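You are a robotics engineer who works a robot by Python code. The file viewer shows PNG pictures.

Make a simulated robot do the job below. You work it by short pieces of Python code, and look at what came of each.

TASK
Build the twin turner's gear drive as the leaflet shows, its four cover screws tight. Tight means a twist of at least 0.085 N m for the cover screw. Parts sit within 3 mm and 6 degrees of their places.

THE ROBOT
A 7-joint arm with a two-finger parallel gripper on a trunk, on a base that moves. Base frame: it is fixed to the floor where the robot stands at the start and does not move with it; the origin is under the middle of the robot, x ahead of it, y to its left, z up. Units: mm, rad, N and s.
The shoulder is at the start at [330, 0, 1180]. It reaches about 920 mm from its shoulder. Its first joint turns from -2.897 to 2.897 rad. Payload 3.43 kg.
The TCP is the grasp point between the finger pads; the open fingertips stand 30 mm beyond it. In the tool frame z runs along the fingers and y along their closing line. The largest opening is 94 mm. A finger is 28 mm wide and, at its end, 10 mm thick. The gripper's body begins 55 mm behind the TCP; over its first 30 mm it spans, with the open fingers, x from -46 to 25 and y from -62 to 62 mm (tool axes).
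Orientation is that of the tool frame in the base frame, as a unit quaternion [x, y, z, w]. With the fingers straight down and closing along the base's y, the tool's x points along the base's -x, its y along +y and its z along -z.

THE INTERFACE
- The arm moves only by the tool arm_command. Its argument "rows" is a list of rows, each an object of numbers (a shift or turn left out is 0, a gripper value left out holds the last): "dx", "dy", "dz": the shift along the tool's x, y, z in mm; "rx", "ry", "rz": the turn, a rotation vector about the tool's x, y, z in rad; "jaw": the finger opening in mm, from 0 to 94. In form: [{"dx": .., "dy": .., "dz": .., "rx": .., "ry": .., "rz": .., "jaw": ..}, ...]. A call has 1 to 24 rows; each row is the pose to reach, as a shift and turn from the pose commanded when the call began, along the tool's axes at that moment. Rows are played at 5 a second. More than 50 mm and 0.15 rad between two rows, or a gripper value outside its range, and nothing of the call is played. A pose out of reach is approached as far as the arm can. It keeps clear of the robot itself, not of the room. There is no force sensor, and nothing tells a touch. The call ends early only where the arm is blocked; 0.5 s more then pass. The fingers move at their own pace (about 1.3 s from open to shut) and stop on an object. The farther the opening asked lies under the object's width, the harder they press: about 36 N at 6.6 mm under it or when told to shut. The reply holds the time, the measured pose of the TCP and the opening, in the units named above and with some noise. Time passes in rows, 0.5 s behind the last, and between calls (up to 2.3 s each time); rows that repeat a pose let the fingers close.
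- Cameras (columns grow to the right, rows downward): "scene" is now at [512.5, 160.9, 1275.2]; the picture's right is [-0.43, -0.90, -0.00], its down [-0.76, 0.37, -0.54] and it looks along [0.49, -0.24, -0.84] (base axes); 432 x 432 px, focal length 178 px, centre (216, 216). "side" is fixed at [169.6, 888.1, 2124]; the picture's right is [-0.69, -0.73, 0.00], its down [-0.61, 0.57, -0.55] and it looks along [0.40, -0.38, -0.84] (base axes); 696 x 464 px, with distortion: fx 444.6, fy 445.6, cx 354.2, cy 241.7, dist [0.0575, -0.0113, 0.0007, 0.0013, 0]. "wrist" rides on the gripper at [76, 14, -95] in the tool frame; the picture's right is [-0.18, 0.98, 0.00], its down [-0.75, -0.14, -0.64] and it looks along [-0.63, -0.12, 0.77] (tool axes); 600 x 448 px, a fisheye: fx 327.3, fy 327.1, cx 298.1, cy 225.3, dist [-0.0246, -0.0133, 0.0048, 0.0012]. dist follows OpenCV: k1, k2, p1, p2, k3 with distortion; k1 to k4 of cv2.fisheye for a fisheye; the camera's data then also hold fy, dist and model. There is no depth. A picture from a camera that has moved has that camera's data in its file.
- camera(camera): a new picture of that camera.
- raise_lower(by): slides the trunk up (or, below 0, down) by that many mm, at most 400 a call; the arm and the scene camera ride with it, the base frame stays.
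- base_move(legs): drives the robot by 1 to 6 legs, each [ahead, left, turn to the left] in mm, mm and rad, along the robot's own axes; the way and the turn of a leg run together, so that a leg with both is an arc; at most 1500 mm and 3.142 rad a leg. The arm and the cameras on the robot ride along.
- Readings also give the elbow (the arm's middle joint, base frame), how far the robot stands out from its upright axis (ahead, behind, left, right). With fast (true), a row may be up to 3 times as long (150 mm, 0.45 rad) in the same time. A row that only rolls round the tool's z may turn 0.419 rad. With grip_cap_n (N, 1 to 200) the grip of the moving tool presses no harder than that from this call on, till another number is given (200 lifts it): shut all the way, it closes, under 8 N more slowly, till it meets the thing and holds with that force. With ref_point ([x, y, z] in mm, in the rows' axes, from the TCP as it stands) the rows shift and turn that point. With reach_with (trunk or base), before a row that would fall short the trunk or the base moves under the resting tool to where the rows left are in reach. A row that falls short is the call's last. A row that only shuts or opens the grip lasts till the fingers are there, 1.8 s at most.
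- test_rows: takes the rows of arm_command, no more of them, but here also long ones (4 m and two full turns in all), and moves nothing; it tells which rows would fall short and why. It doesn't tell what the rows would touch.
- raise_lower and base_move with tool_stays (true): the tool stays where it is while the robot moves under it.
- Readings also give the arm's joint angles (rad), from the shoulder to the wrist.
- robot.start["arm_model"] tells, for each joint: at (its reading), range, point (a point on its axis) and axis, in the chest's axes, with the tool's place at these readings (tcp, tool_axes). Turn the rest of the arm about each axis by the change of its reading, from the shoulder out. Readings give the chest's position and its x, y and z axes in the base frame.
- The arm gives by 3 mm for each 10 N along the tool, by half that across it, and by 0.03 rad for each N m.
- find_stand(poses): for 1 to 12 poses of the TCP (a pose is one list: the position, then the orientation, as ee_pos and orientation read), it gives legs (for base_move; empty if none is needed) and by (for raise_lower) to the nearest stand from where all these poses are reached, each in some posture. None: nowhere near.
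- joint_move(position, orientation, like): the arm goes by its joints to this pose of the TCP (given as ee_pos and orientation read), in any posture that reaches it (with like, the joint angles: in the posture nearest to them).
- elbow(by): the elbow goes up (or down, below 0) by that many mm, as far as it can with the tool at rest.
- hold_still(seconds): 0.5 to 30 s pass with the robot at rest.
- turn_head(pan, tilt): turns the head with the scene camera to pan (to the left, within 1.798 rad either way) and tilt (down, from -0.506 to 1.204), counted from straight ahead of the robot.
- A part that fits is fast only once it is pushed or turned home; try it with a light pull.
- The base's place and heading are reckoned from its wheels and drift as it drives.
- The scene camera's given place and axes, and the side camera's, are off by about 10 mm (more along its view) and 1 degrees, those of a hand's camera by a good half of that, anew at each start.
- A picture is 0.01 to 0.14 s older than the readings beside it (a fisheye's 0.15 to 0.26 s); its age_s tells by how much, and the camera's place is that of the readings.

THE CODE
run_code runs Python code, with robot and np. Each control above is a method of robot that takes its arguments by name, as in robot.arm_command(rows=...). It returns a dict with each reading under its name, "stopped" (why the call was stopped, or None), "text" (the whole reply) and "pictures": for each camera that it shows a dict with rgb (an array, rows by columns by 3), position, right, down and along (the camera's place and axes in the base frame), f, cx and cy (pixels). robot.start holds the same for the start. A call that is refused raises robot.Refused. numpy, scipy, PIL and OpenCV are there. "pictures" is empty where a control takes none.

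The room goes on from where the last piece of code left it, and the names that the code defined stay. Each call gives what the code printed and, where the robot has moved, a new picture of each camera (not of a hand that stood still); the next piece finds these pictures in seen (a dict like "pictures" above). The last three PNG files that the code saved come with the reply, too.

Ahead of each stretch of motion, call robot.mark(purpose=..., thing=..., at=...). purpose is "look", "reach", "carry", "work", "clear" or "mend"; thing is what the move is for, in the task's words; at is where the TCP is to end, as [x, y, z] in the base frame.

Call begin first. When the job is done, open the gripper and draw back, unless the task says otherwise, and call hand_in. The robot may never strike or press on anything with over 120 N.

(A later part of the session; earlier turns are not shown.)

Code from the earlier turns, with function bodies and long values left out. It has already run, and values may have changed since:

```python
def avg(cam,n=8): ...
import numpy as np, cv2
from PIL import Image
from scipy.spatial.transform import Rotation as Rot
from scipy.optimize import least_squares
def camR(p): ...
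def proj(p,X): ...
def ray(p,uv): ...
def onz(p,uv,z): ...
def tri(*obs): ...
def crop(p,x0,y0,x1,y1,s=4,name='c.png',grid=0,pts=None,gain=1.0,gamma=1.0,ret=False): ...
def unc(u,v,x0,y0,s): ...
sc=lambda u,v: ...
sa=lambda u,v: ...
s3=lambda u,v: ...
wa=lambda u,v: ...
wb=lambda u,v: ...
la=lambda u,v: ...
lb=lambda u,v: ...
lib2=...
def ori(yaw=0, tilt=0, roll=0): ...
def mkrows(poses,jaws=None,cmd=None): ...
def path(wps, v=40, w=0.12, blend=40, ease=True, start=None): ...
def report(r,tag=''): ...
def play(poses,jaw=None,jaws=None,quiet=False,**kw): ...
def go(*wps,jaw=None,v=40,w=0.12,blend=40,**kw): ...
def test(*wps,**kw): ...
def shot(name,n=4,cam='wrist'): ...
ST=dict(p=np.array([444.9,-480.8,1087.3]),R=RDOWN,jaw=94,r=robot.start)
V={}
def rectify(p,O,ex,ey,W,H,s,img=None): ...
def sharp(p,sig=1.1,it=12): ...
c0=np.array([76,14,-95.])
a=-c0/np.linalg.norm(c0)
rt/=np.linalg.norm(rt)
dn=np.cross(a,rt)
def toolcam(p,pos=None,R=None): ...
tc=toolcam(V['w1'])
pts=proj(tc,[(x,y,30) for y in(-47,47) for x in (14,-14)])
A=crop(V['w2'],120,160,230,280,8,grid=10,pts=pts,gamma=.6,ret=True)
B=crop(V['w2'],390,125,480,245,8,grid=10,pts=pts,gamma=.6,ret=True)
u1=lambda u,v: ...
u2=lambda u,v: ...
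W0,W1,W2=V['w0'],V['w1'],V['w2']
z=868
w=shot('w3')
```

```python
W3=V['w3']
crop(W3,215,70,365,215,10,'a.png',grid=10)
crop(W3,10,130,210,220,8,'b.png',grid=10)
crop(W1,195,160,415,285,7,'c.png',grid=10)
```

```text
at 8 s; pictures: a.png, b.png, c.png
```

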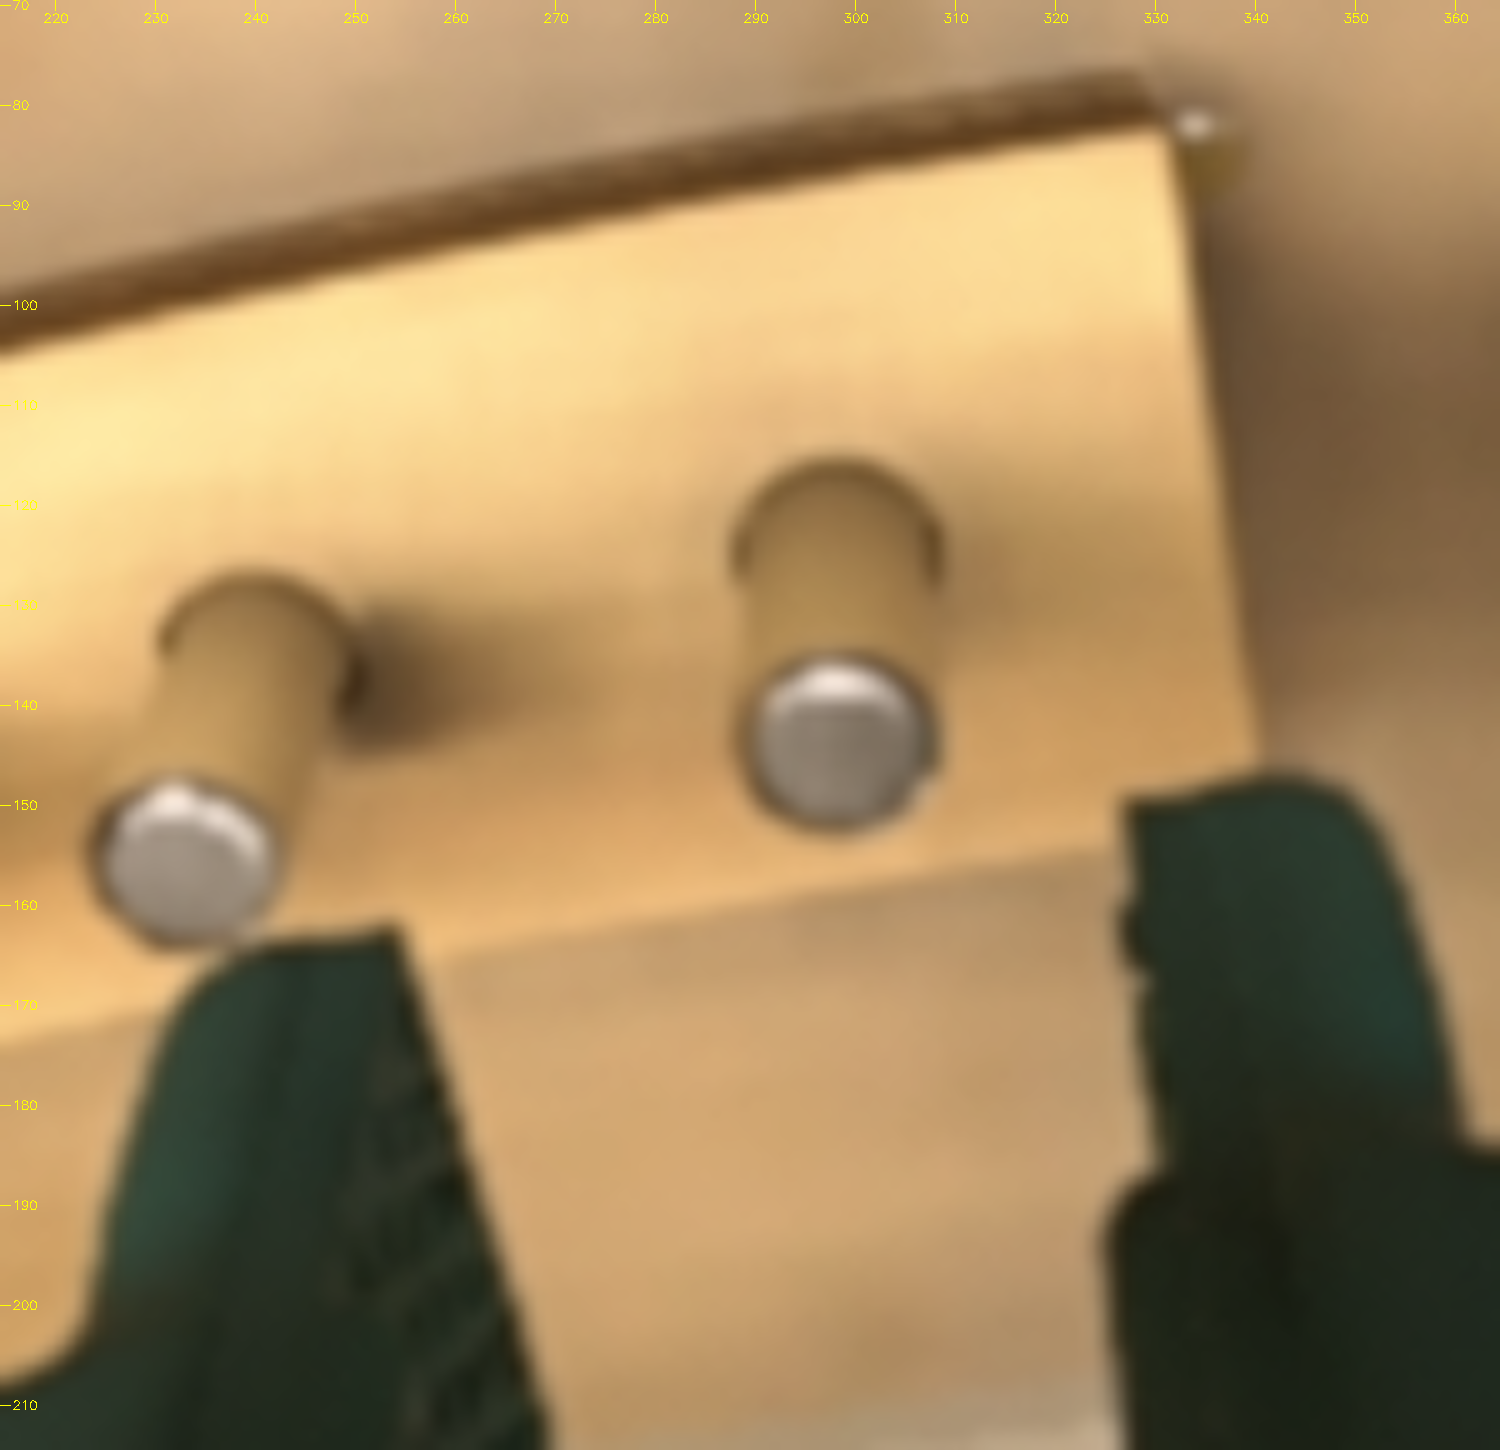

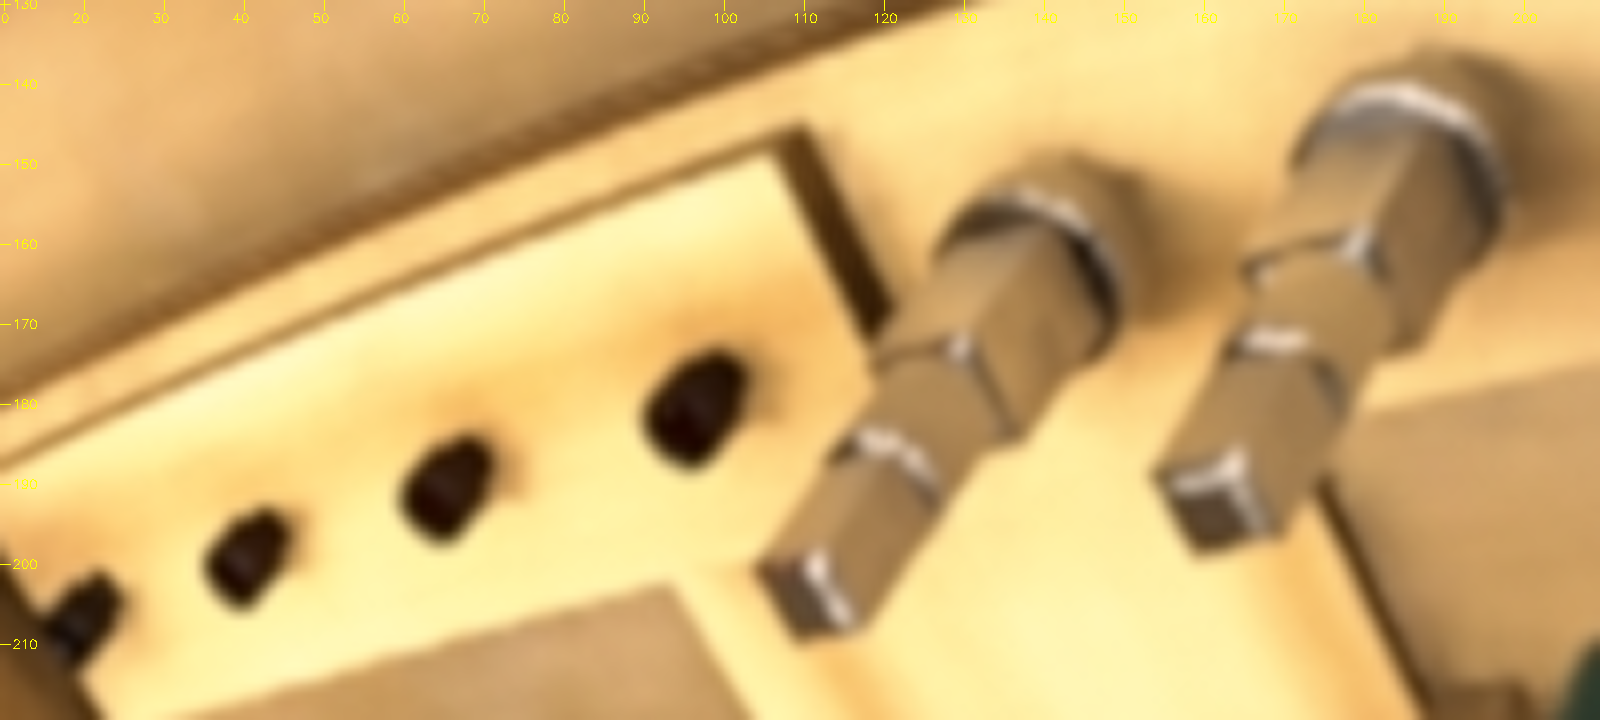

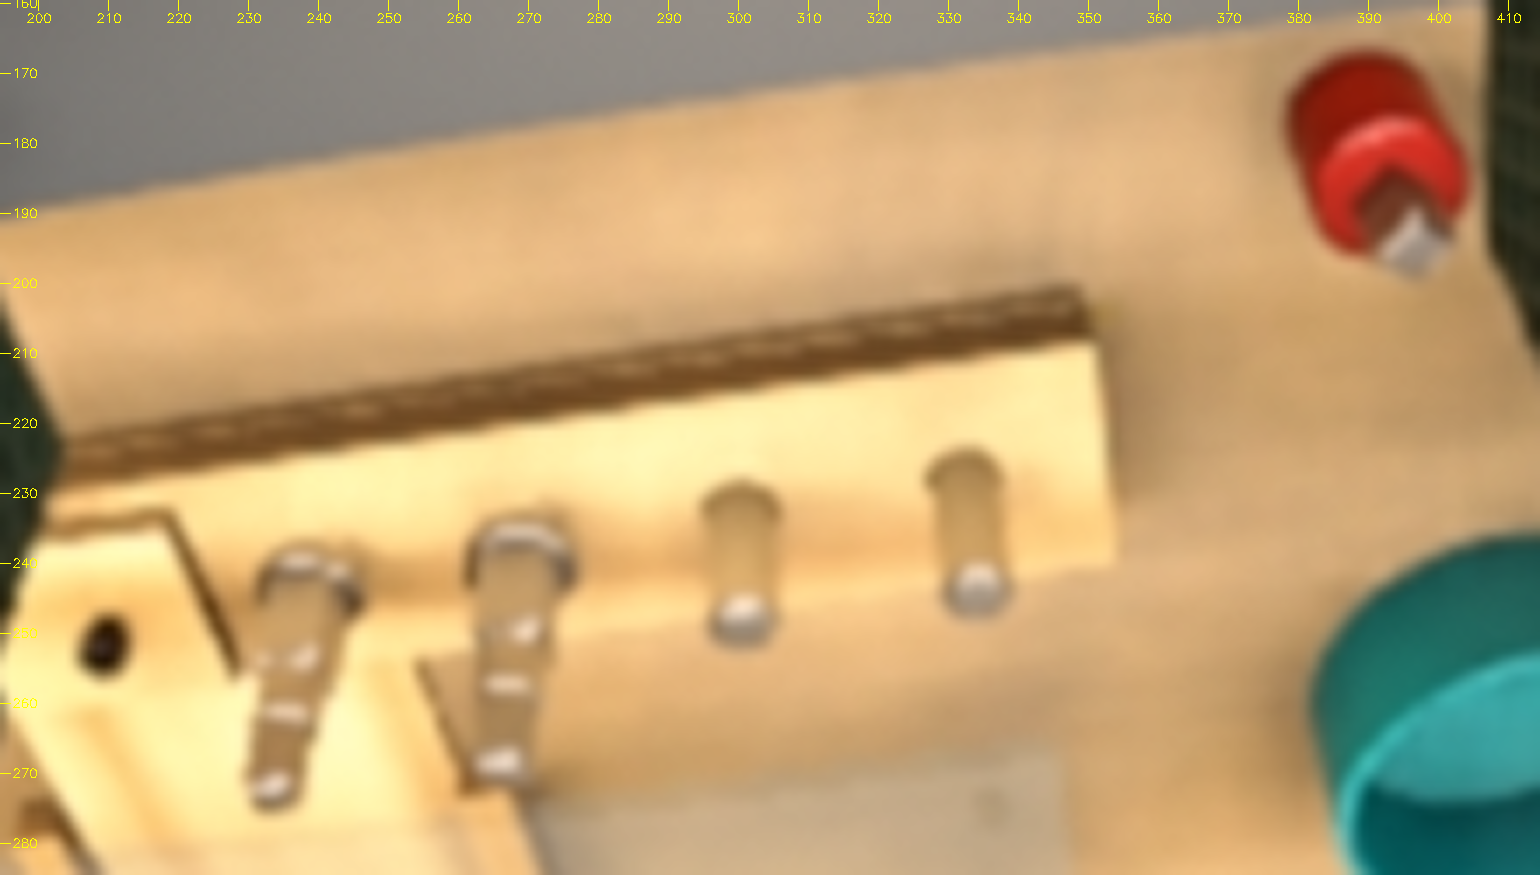

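```python
lib3=r'''
def orth(R):
    U,_,Vt=np.linalg.svd(np.array(R,float)); return U@Vt
_ph=np.arctan2(14.3,76); _th=np.arccos(0.7668)
_a=np.array([-np.sin(_th)*np.cos(_ph),-np.sin(_th)*np.sin(_ph),np.cos(_th)]); _r=np.array([-np.sin(_ph),np.cos(_ph),0])
G_R=np.array([_r,np.cross(_a,_r),_a]); G_p=np.array([76,14.3,-95.])
def withpose(p,C,R):
    q=dict(p); q['position']=np.array(C,float); q['right'],q['down'],q['along']=R; return q
def tool_given(p,bias=np.zeros(3)):
    Rt=camR(p).T@G_R   # tool axes in base
    return np.array(p['position'])-Rt@(G_p+bias),Rt
def mount(x): return G_p+x[:3], G_R@Rot.from_rotvec(x[3:6]).as_matrix().T
def cam_from_tool(p,tp,tR,x):
    mp,mR=mount(x); return withpose(p,tp+tR@mp,mR@tR.T)
def bundle(OBS,FING,X0=None,extra=None,sp=0.6,sr=0.0015,verbose=True):
    names=sorted({v for o in OBS.values() for v in o}); wn=[n for n in names if V[n].get('model')=='fisheye']; fn=[n for n in names if n not in wn]
    keys=list(OBS); P=np.array([ (X0[k] if X0 and k in X0 else tri(*[(V[v],OBS[k][v][:2]) for v in OBS[k]])[0]) for k in keys])
    nx=12; x0=np.r_[np.zeros(nx),np.zeros(6*len(names)),P.ravel()]; x0[9]=1.5; x0[10]=14; x0[11]=30
    def cams(x):
        C={};T={}
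        for i,n in enumerate(names):
            d=x[nx+6*i:nx+6*i+6]; dR=Rot.from_rotvec(d[3:]).as_matrix()
            if n in wn:
                tp,tR=tool_given(V[n],x[6:9]); T[n]=(tp+d[:3],dR@tR); C[n]=cam_from_tool(V[n],T[n][0],T[n][1],x)
            else: C[n]=withpose(V[n],V[n]['position']+d[:3],camR(V[n])@dR.T)
        return C,T
    idx={n:[i for i,k in enumerate(keys) if n in OBS[k]] for n in names}
    UV={n:np.array([OBS[keys[i]][n][:2] for i in idx[n]]) for n in names}
    SG={n:np.array([OBS[keys[i]][n][2] if len(OBS[keys[i]][n])>2 else .4 for i in idx[n]]) for n in names}
    def res(x,det=False):
        C,T=cams(x); P=x[nx+6*len(names):].reshape(-1,3); r=[]; D={}
        for i,n in enumerate(names):
            e=proj(C[n],P[idx[n]])-UV[n]; D[n]=e; r.append((e/SG[n][:,None]).ravel()); d=x[nx+6*i:nx+6*i+6]
            if n in wn: r+= [d[:3]/sp,d[3:]/sr,(T[n][0]-np.array(V[n]['r']['ee_pos']))/1.0]
            else: r+=[d[:3]/10,d[3:]/.017]
        r+=[x[:3]/5,x[3:6]/.009,x[6:9]/2,[(x[9]-1.5)/1,(x[10]-14)/.5,(x[11]-30)/.5]]
        tc=cam_from_tool(V[wn[0]],np.zeros(3),np.eye(3),x)
        e=proj(tc,[(sx*x[10],sy*(j/2+x[9]),x[11]) for j,sx,sy,u,v in FING])-np.array(FING)[:,3:]; D['fing']=e; r.append(e.ravel()/.4)
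        if extra: r.append(extra(dict(zip(keys,P))))
        return D if det else np.concatenate(r)
    s=least_squares(res,x0,loss='soft_l1',x_scale='jac'); x=s.x; C,T=cams(x); D=res(x,True)
    cov=np.linalg.pinv(s.jac.T@s.jac); sd=np.sqrt(np.diag(cov))
    if verbose:
        print('cost',s.cost,'mount',x[:3],np.round(x[3:6],4).tolist(),'sd',sd[:3],np.round(sd[3:6],4).tolist(),'bias',x[6:9],'fing',x[9:12])
        for i,n in enumerate(names):
            d=x[nx+6*i:nx+6*i+6]; print(n,'d',d[:3],np.round(d[3:],4).tolist(),'rms',np.sqrt((D[n]**2).mean()).round(2),[(keys[idx[n][j]],D[n][j].round(1).tolist()) for j in np.where(np.linalg.norm(D[n],axis=1)>2.5*SG[n])[0]], ('T-ee',T[n][0]-V[n]['r']['ee_pos']) if n in wn else '')
        print('fing',D['fing'].round(1).tolist())
    return x,C,T,dict(zip(keys,x[nx+6*len(names):].reshape(-1,3)))
'''
open('lib3.py','w').write(lib3); exec(lib3)
a3=lambda u,v: unc(u,v,215,70,10); b3=lambda u,v: unc(u,v,10,130,8); c1=lambda u,v: unc(u,v,195,160,7); u3=lambda u,v: unc(u,v,60,0,3)
L=lambda t,s: (t[0],t[1],s)
OBS={
'pin1':{'w3':a3(836,745),'w1':c1(977,590),'w0':L(wa(428,611),.8),'c0':L(sc(443,527),.6),'s0':L(s3(947,262),.6)},
'pin2':{'w3':a3(186,867),'w1':c1(742,620),'c0':L(sc(508,503),.6),'s0':L(s3(996,225),.6)},
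'hole1':{'w3':a3(837,556),'w1':L(c1(965,484),.6)},
'hole2':{'w3':a3(260,664),'w1':L(c1(741,516),.6)},
'rackNL':{'w3':a3(1170,129),'w1':c1(1095,341),'w0':L(wa(452,515),.8)},
'rackNLb':{'w3':L(a3(1142,68),.8),'w1':L(c1(1080,285),.6)},
'rackFL':{'w3':L(a3(1272,826),.8),'w1':c1(1118,565)},
'blkN':{'w3':b3(773,150),'w1':c1(163,531)},
'sh1':{'w3':b3(1212,516),'w1':L(c1(498,770),.6)},
'sh2':{'w3':b3(808,603),'w1':L(c1(273,792),.6)},
'scr1':{'w3':L(b3(694,412),.6),'w1':L(c1(104,646),.6),'c0':L(sc(686,455),.6),'s0':L(sa(414,695),.6)},
'redtop':{'w3':u3(1072,125),'w1':c1(1414,246),'c0':L(sc(351,652),.7)},
'covc1':{'w1':L(c1(992,806),.6),'w2':L(u2(151,78),.7),'w3':L(u3(758,680),.7)},
'covL':{'w1':L(u1(740,838),.6),'w2':L(u2(136,175),.6),'c0':L(sc(437,396),.6),'s0':L(sa(203,685),.6)},
'covR':{'w3':L(u3(126,862),.6),'c0':L(sc(705,307),.6),'s0':L(sa(373,562),.6)},
'covc4':{'w2':L(u2(243,191),.7),'w3':L(u3(800,888),1)},
'postNR':{'w0':wa(417,365),'w1':u1(187,257),'c0':L(sc(933,665),.8)},
'postNL':{'w1':u1(1340,91),'c0':sc(282,945),'s0':s3(1043,608)},
'postFL':{'w1':u1(1314,404),'c0':sc(207,753),'s0':s3(907,497)},
'pinR':{'w0':wa(542,359),'w1':u1(647,274),'c0':sc(651,718),'s0':s3(1225,390)},
'pinL':{'w1':u1(917,235),'c0':sc(502,778),'s0':s3(1125,468)},
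'holeR':{'w0':L(wa(430,385),.7),'w1':u1(437,319),'c0':sc(766,672),'s0':s3(1305,328)},
'holeL':{'w1':u1(1129,219),'c0':sc(371,835),'s0':s3(1040,534)},
'motor':{'w0':L(wa(637,392),.7),'w1':u1(790,294),'c0':L(sc(581,712),.7)},
'leafBR':{'w0':L(wa(338,768),.8),'w1':L(u1(936,876),.8),'w2':L(u2(341,176),.6),'c0':L(la(1205,737),.7),'s0':L(lb(1078,655),.7)},
'leafBL':{'w2':L(u2(1138,34),.6),'c0':L(la(385,992),.7),'s0':L(lb(405,1112),.7)},
'white1':{'w3':u3(1387,702),'s0':s3(515,349)},
'white2':{'w3':(36,280,1),'c0':sc(862,260),'s0':sa(479,491)},
'pinion':{'w2':L(u2(155,745),1.5),'c0':(205,45,.8),'s0':L(sa(134,212),.6)},
'topper':{'s0':L(sa(908,334),.6),'w0':L(wb(122,793),.6)},
'yel':{'s0':L(sa(798,428),.8),'w0':L(wb(450,772),1),'c0':(343,133,.8)},
}
FING=[(94,1,-1,183.0,176.4),(94,-1,-1,203.6,223.2),(94,1,1,406.4,139.0),(94,-1,1,407.3,195.6),(28,1,-1,*a3(402,918)),(28,1,1,*a3(1118,794))]
def extra(P):
    z=[P[k][2] for k in('pinR','pinL','holeR','holeL')]; z2=[P[k][2] for k in('postNR','postNL','postFL')]; z3=[P[k][2] for k in('hole1','hole2','rackNL','rackFL')]
    return np.r_[(z-np.mean(z))/.1,(z2-np.mean(z2))/.1,(z3-np.mean(z3))/.1,(P['pin1'][2]-P['pin2'][2])/.1,(P['sh1'][2]-P['sh2'][2])/.1]
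X,C,T,P=bundle(OBS,FING,extra=extra)
for k,v in P.items(): print(k,v)
```

```text
cost 46.692235234872925 mount [-3.    1.12  7.63] [0.0054, 0.0028, 0.0039] sd [0.67 0.45 0.83] [0.003, 0.0039, 0.0017] bias [-0.5  -1.59  0.24] fing [ 0.81 13.74 29.84]
c0 d [  0.05  -8.43 -10.98] [0.0106, -0.0006, -0.0163] rms 0.24 [] 
s0 d [3.26 3.71 2.34] [0.0056, -0.0089, 0.001] rms 0.26 [] 
w0 d [0.15 0.1  0.21] [0.0011, -0.0023, -0.0013] rms 1.21 [('leafBR', [-3.6, 3.0])] ('T-ee', array([-0.03, -0.48,  0.23]))
w1 d [-0.64 -0.22 -1.19] [-0.0003, 0.0025, -0.0002] rms 0.26 [] ('T-ee', array([-0.48, -1.12,  0.57]))
w2 d [-0.28 -0.16  0.01] [0.0002, 0.0007, -0.0008] rms 0.26 [] ('T-ee', array([ 0.  ,  0.08, -0.94]))
w3 d [0.71 0.49 0.26] [0.0001, -0.0008, 0.0007] rms 1.18 [('white2', [0.9, 6.8])] ('T-ee', array([0.88, 1.42, 0.3 ]))
fing [[-0.0, -0.1], [0.7, 0.7], [0.1, -0.3], [-0.3, -1.9], [-0.3, 0.2], [0.1, 0.3]]
pin1 [911.1    2.74 841.48]
pin2 [911.15 -36.65 841.48]
hole1 [910.82   2.73 813.76]
hole2 [910.71 -36.42 813.76]
rackNL [885.33  28.26 813.75]
rackNLb [885.68  27.82 796.49]
rackFL [935.87  28.02 813.76]
blkN [ 890.02 -136.26  821.23]
sh1 [911.34 -76.35 868.88]
sh2 [ 910.83 -115.3   868.88]
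scr1 [ 910.47 -154.91  827.63]
redtop [860.36  78.5  833.3 ]
covc1 [1001.03   -2.52  809.63]
covL [1047.7   -53.42  810.87]
covR [1044.38 -253.61  813.83]
covc4 [1095.56   -3.45  809.67]
postNR [ 689.8  -137.73  890.99]
postNL [695.   164.54 890.99]
postFL [789.23 162.58 890.98]
pinR [738.71 -25.09 858.37]
pinL [739.78  50.22 858.37]
holeR [738.   -87.73 858.37]
holeL [740.79 113.   858.37]
motor [741.74  12.84 884.78]
leafBR [1119.65   48.54  801.12]
leafBL [1118.84  471.08  805.21]
white1 [1044.61  201.27  814.82]
white2 [1029.96 -374.16  821.09]
pinion [1259.83 -178.83 1070.65]
topper [ 906.63 -807.97  815.48]
yel [ 888.41 -618.18  828.07]
at 8 s; pictures: none, as the robot has not moved
```

```python
MX=X[:12].copy()
def wcam(p,mx=None):
    mx=MX if mx is None else mx
    tp,tR=tool_given(p,mx[6:9]); q=cam_from_tool(p,tp,tR,mx); q['tp']=tp; q['tR']=tR; return q
def tcam(p,mx=None): return cam_from_tool(p,np.zeros(3),np.eye(3),MX if mx is None else mx)
def snap(name,n=4):
    w=shot(name,n); q=wcam(w)
    print(name,'tool',q['tp'],'tool-cmd',q['tp']-ST['p'],'rot',np.round((Rot.from_matrix(q['tR'])*ST['R'].inv()).as_rotvec(),4).tolist()); return q
robot.mark(purpose='reach',thing='idler pin',at=[916,2.7,858.5])
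r=go(([915,2.7,890],None),([915.5,2.7,858.5],None),v=20,blend=15)
w=snap('w4'); crop(w,60,0,540,340,3,'a.png',grid=20,pts=proj(w,[P[k] for k in P]))
```

```text
t 10.5 ee [915.6   0.8 859.9] ee-cmd [ 0.1 -1.9  1.4] rot err [0.004, 0.002, 0.002] jaw 28.0 stopped None
   q [0.654, 1.494, -1.803, 1.574, 1.494, -1.337, 0.935] elbow [644.0, -197.9, 1142.6] chest [330.9, -0.3, 1179.4] base [1.9, 1.6, -0.0]
w4 tool [917.2    1.44 860.11] tool-cmd [ 1.7  -1.26  1.61] rot [0.0027, 0.0026, 0.004]
at 10 s; pictures: scene, wrist, side, a.png
```

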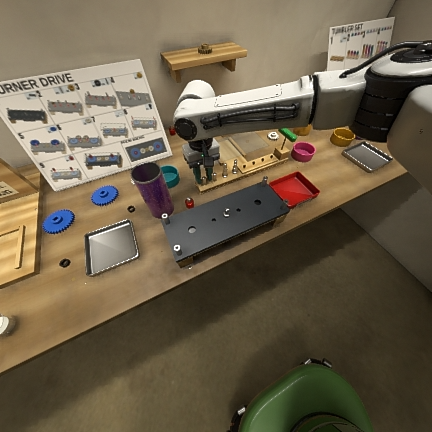

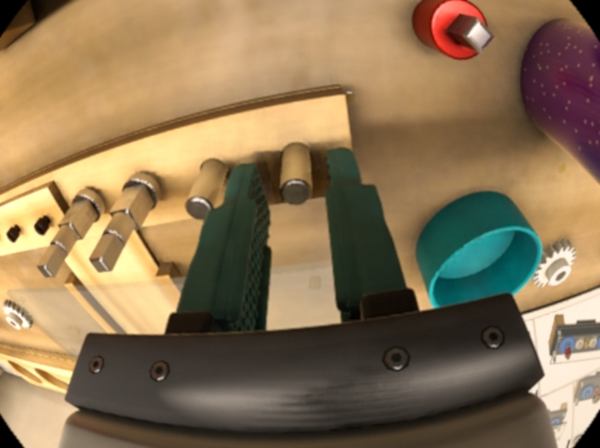

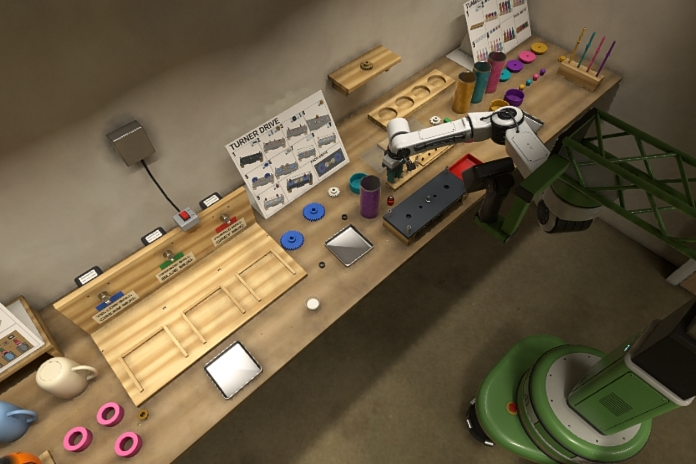

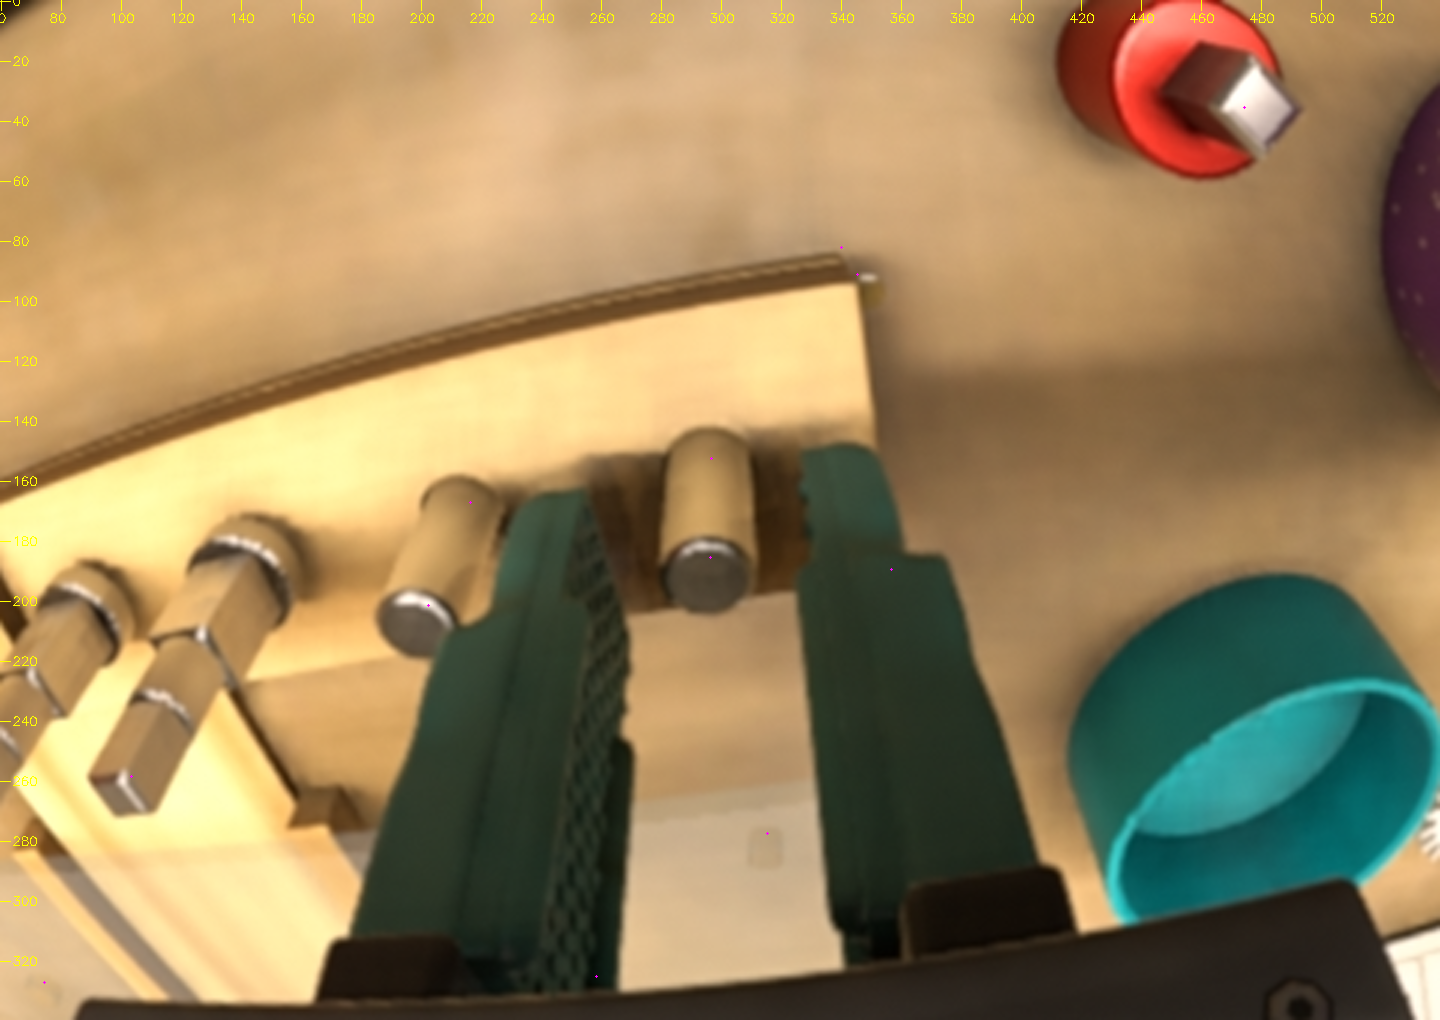

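```python
W4=V['w4']
crop(W4,170,75,370,230,8,'a.png',grid=10)
A=crop(W4,0,160,170,290,6,grid=10,ret=True); B=crop(W4,405,0,505,130,6,grid=10,ret=True); Image.fromarray(np.hstack([A,B])).save('b.png')
```

```text
at 10 s; pictures: a.png, b.png
```

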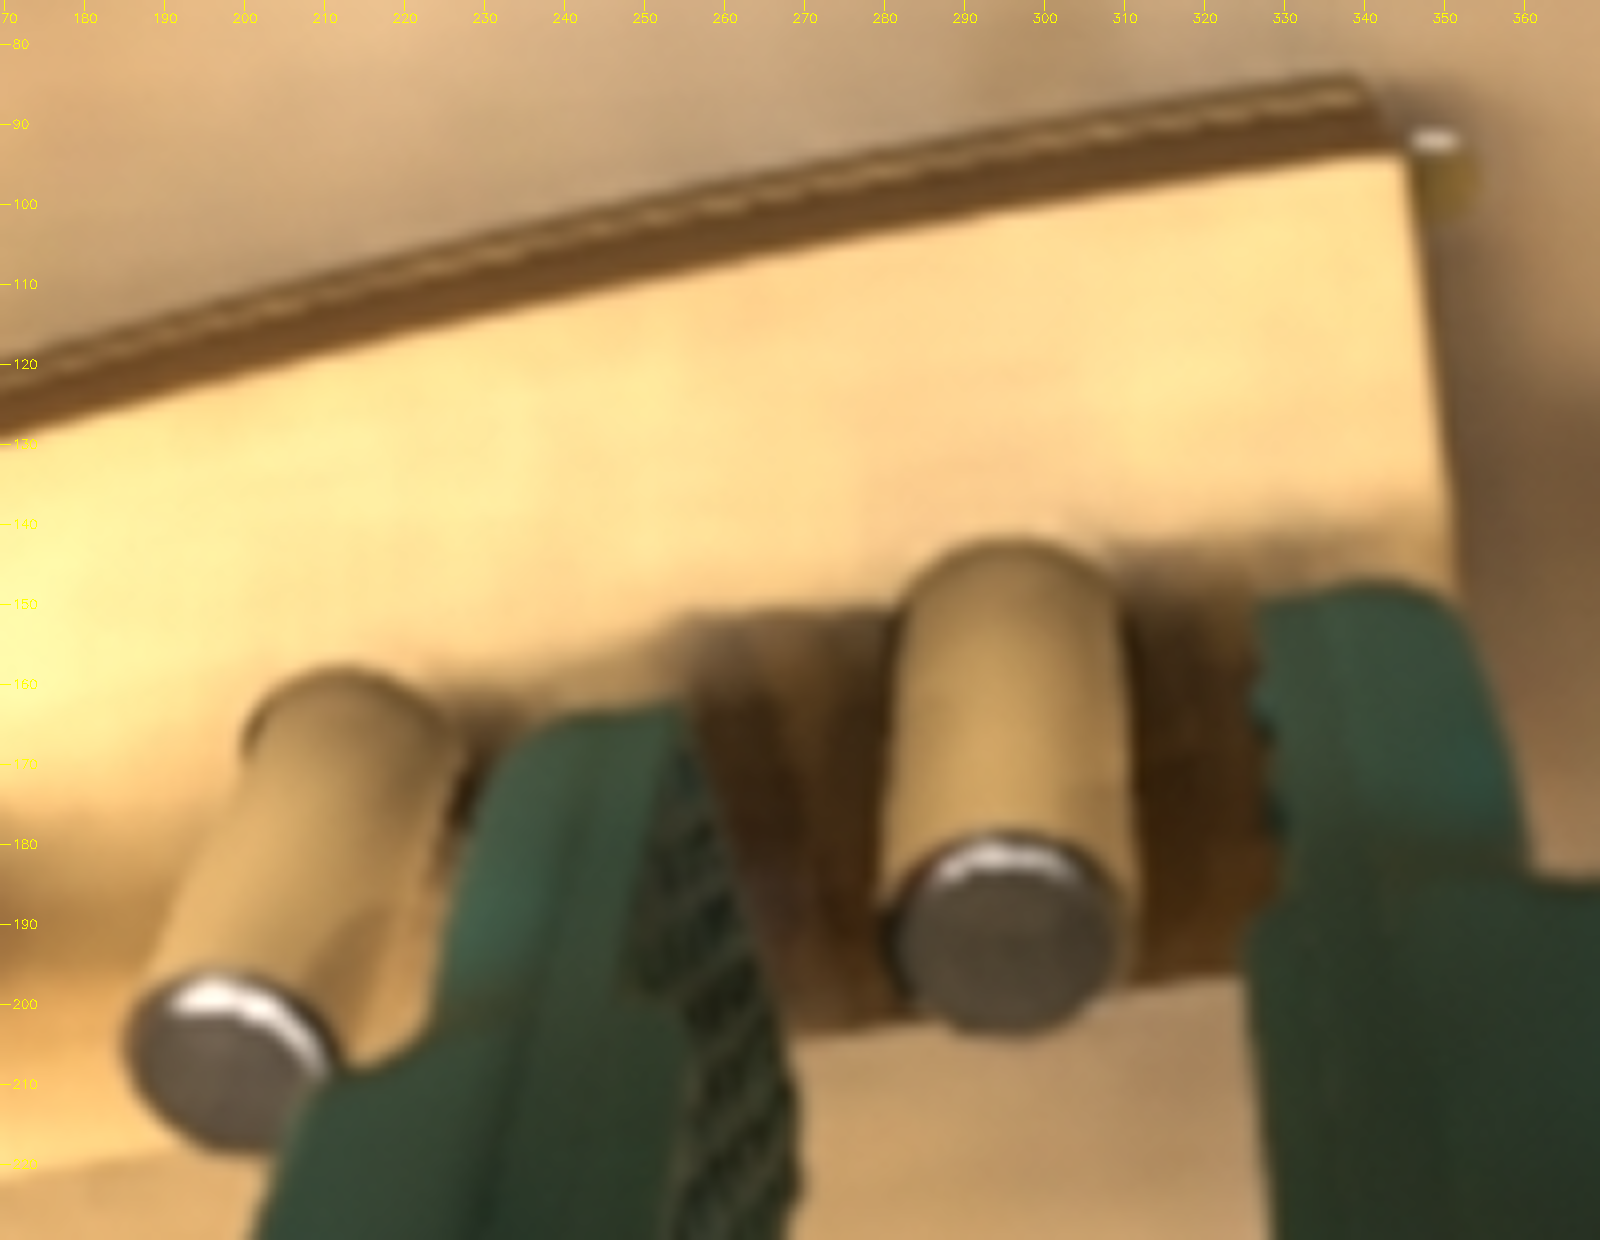

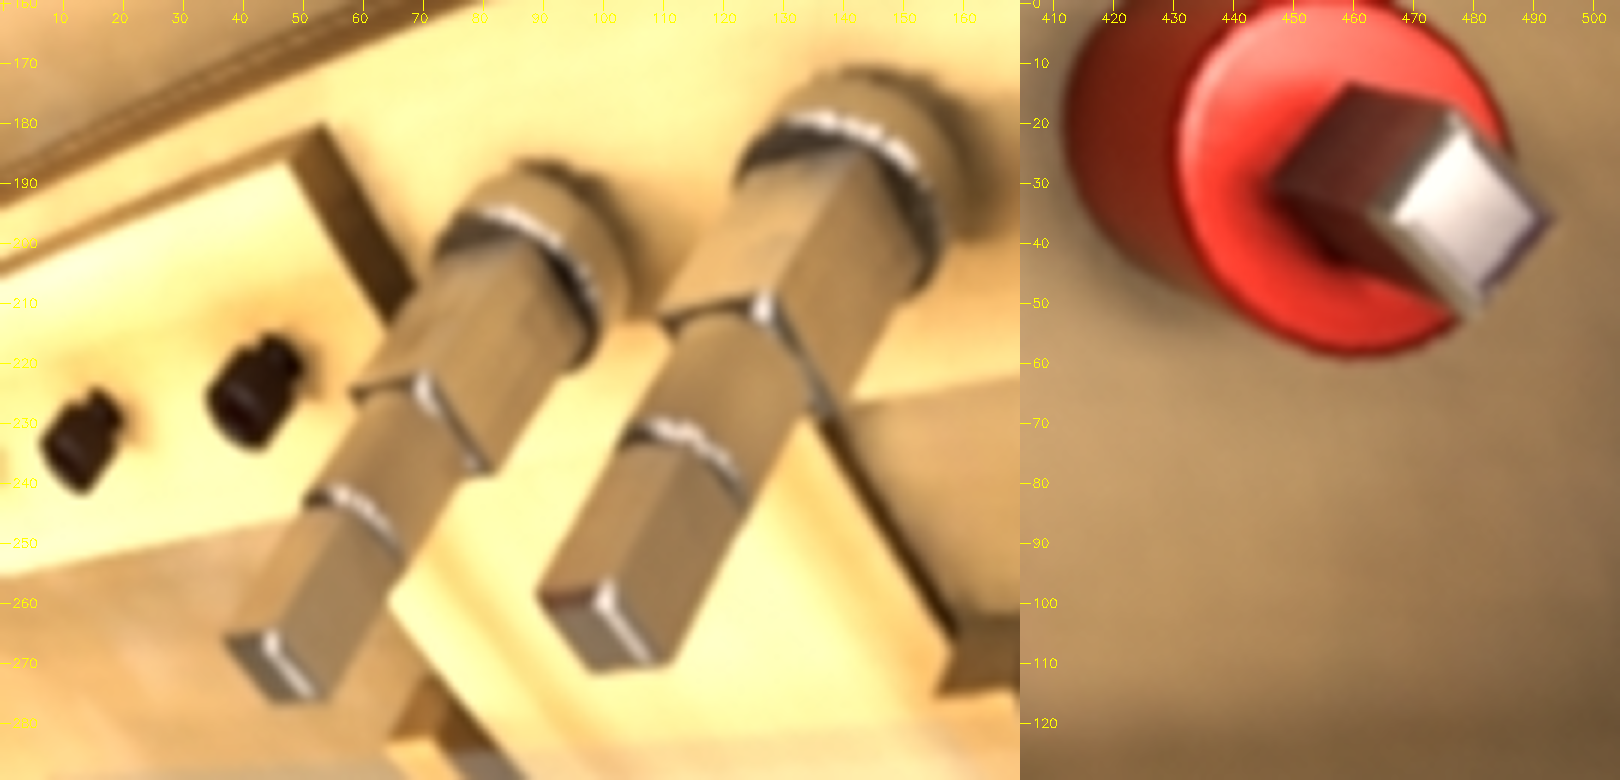

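```python
a4=lambda u,v: unc(u,v,170,75,8); b4=lambda u,v: unc(u,v,0,160,6)
for k,uv in {'pin1':a4(1006,945),'pin2':a4(226,1075),'hole1':L(a4(1010,668),.7),'hole2':L(a4(352,775),.7),'rackNL':a4(1405,152),'rackNLb':L(a4(1352,72),.8),'blkN':b4(288,163),'sh1':b4(600,636),'sh2':b4(272,670),
 'scr1':L(b4(255,392),.8),'redtop':unc(1466-1020,212,405,0,6),'covc1':L(u3(765,848),.7),'white1':(560.5,275,1)}.items(): OBS[k]['w4']=uv
del OBS['leafBR']['w0']; OBS['white2'].pop('w3')
FING=[f for f in FING if not(f[1]==-1 and f[2]==1)]
X,C,T,P=bundle(OBS,FING,X0=P,extra=extra,sp=1.0,sr=.002)
for k,v in P.items(): print(k,v)
tp,tR=T['w4']; print('tool',tp,'pin in tool',tR.T@(P['pin1']-tp))
```

```text
cost 36.51448934646298 mount [-2.76  0.86  7.88] [0.0034, -0.0011, 0.0035] sd [0.66 0.42 0.83] [0.0028, 0.004, 0.0019] bias [-0.67 -1.36  0.11] fing [ 0.79 13.52 29.9 ]
c0 d [  0.31 -10.52 -11.93] [0.0115, -0.0035, -0.0144] rms 0.24 [] 
s0 d [-1.   -1.61  2.39] [0.0066, -0.0107, 0.0047] rms 0.25 [] 
w0 d [0.27 0.43 0.35] [0.0014, -0.0022, -0.0004] rms 0.47 [] ('T-ee', array([-0.08, -0.38,  0.24]))
w1 d [-0.44 -0.55 -1.06] [-0.0005, 0.0024, -0.0007] rms 0.24 [] ('T-ee', array([-0.45, -1.67,  0.57]))
w2 d [-0.28 -0.41  0.48] [-0.0008, 0.0006, -0.001] rms 0.23 [] ('T-ee', array([-0.08, -0.39, -0.66]))
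w3 d [0.23 0.33 1.57] [0.0001, -0.0009, 0.0024] rms 0.26 [] ('T-ee', array([0.24, 1.03, 1.49]))
w4 d [-0.25  0.49 -2.38] [0.0002, -0.0001, -0.0013] rms 0.38 [] ('T-ee', array([ 1.19,  0.9 , -2.3 ]))
fing [[-0.1, -0.1], [0.4, -0.1], [-0.0, -0.4], [-0.2, 0.2], [0.0, 0.3]]
pin1 [909.84   2.75 845.23]
pin2 [909.84 -36.31 845.23]
hole1 [910.34   2.63 816.63]
hole2 [909.91 -36.11 816.63]
rackNL [884.62  27.89 816.62]
rackNLb [884.81  27.23 799.71]
rackFL [934.95  27.75 816.63]
blkN [ 890.23 -136.15  822.45]
sh1 [910.98 -76.34 870.22]
sh2 [ 910.55 -115.38  870.24]
scr1 [ 910.52 -154.8   828.67]
redtop [859.24  77.45 836.83]
covc1 [1002.22   -2.81  810.34]
covL [1049.27  -53.7   811.53]
covR [1045.22 -253.8   814.86]
covc4 [1096.77   -3.35  810.7 ]
postNR [ 690.18 -136.78  892.63]
postNL [695.39 163.19 892.63]
postFL [789.25 161.48 892.63]
pinR [738.69 -25.   860.86]
pinL [739.81  49.6  860.86]
holeR [738.   -87.07 860.86]
holeL [740.84 111.88 860.86]
motor [741.31  12.5  887.8 ]
leafBR [1122.33   47.45  801.01]
leafBL [1119.3   470.46  806.7 ]
white1 [1044.16  201.57  816.69]
white2 [1042.06 -383.53  813.61]
pinion [1261.02 -179.07 1071.69]
topper [ 910.48 -808.26  815.12]
yel [ 890.7  -617.31  828.74]
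tool [916.79   1.7  857.6 ] pin in tool [ 6.92  1.03 12.39]
at 10 s; pictures: none, as the robot has not moved
```

```python
def flow(A,B,box):
    x0,y0,x1,y1=box; g=lambda p: cv2.cvtColor(p['rgb'],cv2.COLOR_RGB2GRAY).astype(np.float32)[y0:y1,x0:x1]
    M=np.eye(2,3,dtype=np.float32); cc,M=cv2.findTransformECC(g(A),g(B),M,cv2.MOTION_TRANSLATION,(3,100,1e-6),None,1); return M[:,2].round(2),round(cc,3)
w=snap('w4b')
for nm,B in (('fresh',V['w4b']),('seen',seen['wrist']),('move',r['pictures']['wrist'])):
    print(nm,B['position'],B['age_s'],[flow(W4,B,b) for b in ((80,160,170,280),(410,5,500,65),(275,135,320,210),(410,180,545,300))])
print(W4['position'])
```

```text
w4b tool [917.2    1.44 860.11] tool-cmd [ 1.7  -1.26  1.61] rot [0.0027, 0.0026, 0.004]
Traceback (most recent call last):
  File "code18", line 6, in <module>
    for nm,B in (('fresh',V['w4b']),('seen',seen['wrist']),('move',r['pictures']['wrist'])):
                                                                   ~~~~~~~~~~~~~^^^^^^^^^
KeyError: 'wrist'
at 10 s; pictures: none, as the robot has not moved
```

```python
for nm,B in (('fresh',V['w4b']),('seen',seen['wrist'])):
    print(nm,B['position'],B['age_s'],[flow(W4,B,b) for b in ((80,160,170,280),(410,5,500,65),(275,135,320,210),(410,180,545,300))])
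print(W4['position'],W4['age_s'],[V[k]['age_s'] for k in('w1','w2','w3')])
print(r['text'])
AM=robot.start['arm_model']
def fk(q,chest=np.zeros(3),cax=np.eye(3),all=False):
    pts=np.array(AM['point'],float); ax=np.array(AM['axis'],float); ax/=np.linalg.norm(ax,axis=1)[:,None]
    R=np.eye(3); t=np.zeros(3); J=[]
    for i in range(7):
        J.append((R@pts[i]+t,R@ax[i])); Ri=Rot.from_rotvec(ax[i]*(q[i]-AM['at'][i])).as_matrix(); t=t+R@(pts[i]-Ri@pts[i]); R=R@Ri
    p=R@np.array(AM['tcp'])+t; Rt=R@np.array(AM['tool_axes']).T; cax=np.array(cax).T
    return (cax@p+chest,cax@Rt,J) if all else (cax@p+chest,cax@Rt)
for k in('w0','w1','w2','w3','w4'):
    rr=V[k]['r']; p,Rt=fk(rr['joint angles'],np.array(rr['chest position']),rr['chest axes']); print(k,'fk-ee',p-rr['ee_pos'],'fk-cmd',p-V[k]['cp'],'T-cmd',T[k][0]-V[k]['cp'],rr['chest axes'])
```

```text
fresh [841.9  13.6 955.1] 0.239 [(array([-0.,  0.], dtype=float32), 0.999), (array([0.03, 0.02], dtype=float32), 0.999), (array([-0., -0.], dtype=float32), 1.0), (array([ 0., -0.], dtype=float32), 1.0)]
seen [841.9  13.6 955.1] 0.239 [(array([-0.,  0.], dtype=float32), 0.999), (array([0.03, 0.01], dtype=float32), 0.999), (array([-0.  , -0.01], dtype=float32), 1.0), (array([ 0.01, -0.  ], dtype=float32), 1.0)]
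[841.9  13.6 955.1] 0.239 [0.227, 0.233, 0.24]
time: 10.5
ee_pos: [915.6, 0.8, 859.9]
orientation: [-0.001, 1.0, 0.002, -0.001]
grip_width: 28.0
joint angles: [0.654, 1.494, -1.803, 1.574, 1.494, -1.337, 0.935]
elbow: [644.0, -197.9, 1142.6]
joints allow a turn about the tool's z of: [2.094, -3.84]
trunk travel left (down, up): [-375.0, 235.0]
robot x, y, heading: [1.9, 1.6, -0.0]
stands out: [966.0, 450.0, 290.0, 290.0]
chest position: [330.9, -0.3, 1179.4]
chest axes: [[1.0, 0.0, -0.0002], [0.0, 1.0, 0.0], [0.0002, 0.0, 1.0]]
head pan, tilt: [-0.45, 0.997]
w0 fk-ee [ 0.17 -0.97  0.62] fk-cmd [ 0.17 -1.17 -0.08] T-cmd [-0.08 -0.58 -0.46] [[1.0, 0.0, -0.0001], [0.0, 1.0, 0.0001], [0.0001, -0.0001, 1.0]]
w1 fk-ee [-0.48 -0.   -0.42] fk-cmd [ 0.02 -1.4  -1.02] T-cmd [ 0.05 -3.07 -0.03] [[1.0, 0.0, -0.0002], [0.0, 1.0, 0.0], [0.0002, 0.0, 1.0]]
w2 fk-ee [-0.36 -1.01 -0.81] fk-cmd [-2.06  1.29 -0.11] T-cmd [-1.78  1.91  0.04] [[1.0, -0.0001, -0.0003], [0.0001, 1.0, -0.0001], [0.0003, 0.0001, 1.0]]
w3 fk-ee [-1.71  0.27  1.08] fk-cmd [ 0.49 -0.53  0.98] T-cmd [2.44 0.23 1.39] [[1.0, 0.0, -0.0003], [0.0, 1.0, 0.0], [0.0003, 0.0, 1.0]]
w4 fk-ee [ 1.36  1.49 -0.94] fk-cmd [ 1.46 -0.41  0.46] T-cmd [ 1.29 -1.   -0.9 ] [[1.0, 0.0, -0.0002], [0.0, 1.0, 0.0], [0.0002, 0.0, 1.0]]
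at 10 s; pictures: none, as the robot has not moved
```

```python
lib3=lib3.replace("if n in wn: r+= [d[:3]/sp,d[3:]/sr,(T[n][0]-np.array(V[n]['r']['ee_pos']))/1.0]",
"""if n in wn:
                st=np.array(V[n].get('step',np.zeros(3))); Wm=np.linalg.inv(np.linalg.cholesky(sp**2*np.eye(3)+np.outer(st,st)*.04)); e0=T[n][0]-d[:3]
                r+= [Wm@(T[n][0]-(e0+np.array(V[n]['r']['ee_pos']))/2+.12*st),d[3:]/sr,(e0-np.array(V[n]['r']['ee_pos']))/1.0]""")
open('lib3.py','w').write(lib3); exec(lib3)
un=lambda v: np.array(v,float)/np.linalg.norm(v)
V['w1']['step']=un([280,481,-57])*17; V['w2']['step']=un([150,142,20])*17; V['w3']['step']=un([-25,-57,-105])*16; V['w4']['step']=un([0,0,-1])*7
X,C,T,P=bundle(OBS,FING,X0=P,extra=extra,sp=.7,sr=.002)
for k in ('pin1','pin2','hole1','rackNLb','sh1','pinR','pinL','holeR','holeL','motor','postNL','postNR','postFL'): print(k,P[k])
tp,tR=T['w4']; print('tool',tp,'pin in tool',tR.T@(P['pin1']-tp))
MX=X[:12].copy()
def onplane(p,uv,axis,val):
    d=ray(p,uv); o=np.array(p['position']); t=(val-o[axis])/d[:,axis]; return o+d*t[:,None]
print('step',onplane(tcam(W4),[(330,186),(325.5,192),(360.5,183),(374,185),(223,202),(208,210)],0,13.6))
```

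```text
cost 30.147582055223353 mount [-2.68  0.48  7.99] [0.0013, -0.0017, 0.0019] sd [0.65 0.42 0.82] [0.0028, 0.004, 0.0019] bias [-0.69 -1.41  0.11] fing [ 0.76 13.52 29.96]
c0 d [  0.02 -11.2  -11.99] [0.0109, -0.0026, -0.013] rms 0.22 [] 
s0 d [-1.54 -4.66  0.81] [0.0067, -0.0104, 0.0061] rms 0.23 [] 
w0 d [0.33 0.28 0.27] [0.0003, -0.0017, -0.0011] rms 0.43 [] ('T-ee', array([-0.05, -0.48,  0.15]))
w1 d [-1.44 -1.64 -0.67] [0.0005, 0.0019, 0.0001] rms 0.24 [] ('T-ee', array([-1.48, -2.7 ,  0.96]))
w2 d [-2.95 -2.97  0.24] [-0.0003, -0.0, -0.0004] rms 0.16 [] ('T-ee', array([-2.77, -2.89, -0.92]))
w3 d [0.04 0.21 1.8 ] [-0.0005, -0.0001, 0.0021] rms 0.25 [] ('T-ee', array([0.03, 0.97, 1.71]))
w4 d [-0.39  0.45 -2.4 ] [0.0001, -0.0002, -0.0014] rms 0.39 [] ('T-ee', array([ 1.02,  0.92, -2.32]))
fing [[-0.1, -0.1], [0.3, -0.0], [-0.0, -0.3], [-0.1, 0.1], [0.0, 0.3]]
pin1 [909.82   2.68 844.89]
pin2 [909.85 -36.44 844.89]
hole1 [910.33   2.63 816.26]
rackNLb [884.75  27.28 799.22]
sh1 [911.21 -76.8  869.62]
pinR [737.74 -25.44 861.64]
pinL [738.76  49.03 861.63]
holeR [737.13 -87.32 861.63]
holeL [739.71 111.31 861.63]
motor [740.21  11.88 888.67]
postNL [694.17 162.49 893.34]
postNR [ 689.47 -136.97  893.34]
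postFL [788.08 161.04 893.34]
tool [916.62   1.72 857.58] pin in tool [ 6.77  0.94 12.7 ]
step [[ 13.6   14.03   3.1 ]
 [ 13.6   12.32   0.03]
 [ 13.6   24.11   2.26]
 [ 13.6   28.21   0.02]
 [ 13.6  -23.37   3.92]
 [ 13.6  -28.38   0.6 ]]
at 10 s; pictures: none, as the robot has not moved
```

```python
lib2=lib2.replace("n=int(np.ceil(L+1.0)); wts=np.ones(n); wts[0]=.6; wts[-1]=.4","n=int(np.ceil(L+2.25)); wts=np.ones(n); wts[0]=.6; wts[-3:]=np.minimum(wts[-3:],[.7,.3,.03]); n=n")
lib2=lib2.replace("if ease and L>1.2:","if ease and L>0.8:").replace("n=int(np.ceil(L+2.25))","n=max(4,int(np.ceil(L+2.37)))")
lib2+='''
def grip(j,**kw):
    return play([(ST['p'],ST['R'])],jaw=j,**kw)
'''
open('lib2.py','w').write(lib2); exec(lib2)
robot.mark(purpose='reach',thing='idler pin',at=list(ST['p']))
r=grip(0)
w=snap('w5')
robot.mark(purpose='carry',thing='idler pin',at=[745.5,49,905])
r=go(([915.5,2.7,885],None),([905,6,950],None),([770,45,955],None),([745.5,49,930],None),v=32,blend=25)
w=snap('w6')
A=crop(V['w5'],230,100,370,230,5,grid=10,ret=True); B=crop(V['w6'],230,70,370,200,5,grid=10,ret=True); Image.fromarray(np.hstack([A,B])).save('a.png')
```

```text
t 11.4 ee [916.9   3.3 861.3] ee-cmd [1.4 0.6 2.8] rot err [0.006, 0.002, 0.002] jaw 10.6 stopped None
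   q [0.653, 1.494, -1.801, 1.573, 1.496, -1.339, 0.934] elbow [643.5, -194.8, 1144.6] chest [330.9, -0.2, 1179.4] base [1.9, 1.6, -0.0]
w5 tool [917.53   3.6  859.58] tool-cmd [2.03 0.9  1.08] rot [0.0045, 0.0023, 0.0035]
 t 14.0 ee [746.1  49.4 932.7] ee-cmd [0.6 0.4 2.7] rot err [0.004, 0.002, 0.002] jaw 10.6 stopped None
   q [0.859, 1.628, -1.761, 2.288, 1.491, -1.388, 1.429] elbow [600.6, -255.3, 1198.5] chest [331.1, -0.3, 1185.8] base [1.9, 1.6, -0.0]
w6 tool [746.32  48.51 932.57] tool-cmd [ 0.82 -0.49  2.57] rot [0.0026, 0.0014, 0.0033]
at 14 s; pictures: scene, wrist, side, a.png
```

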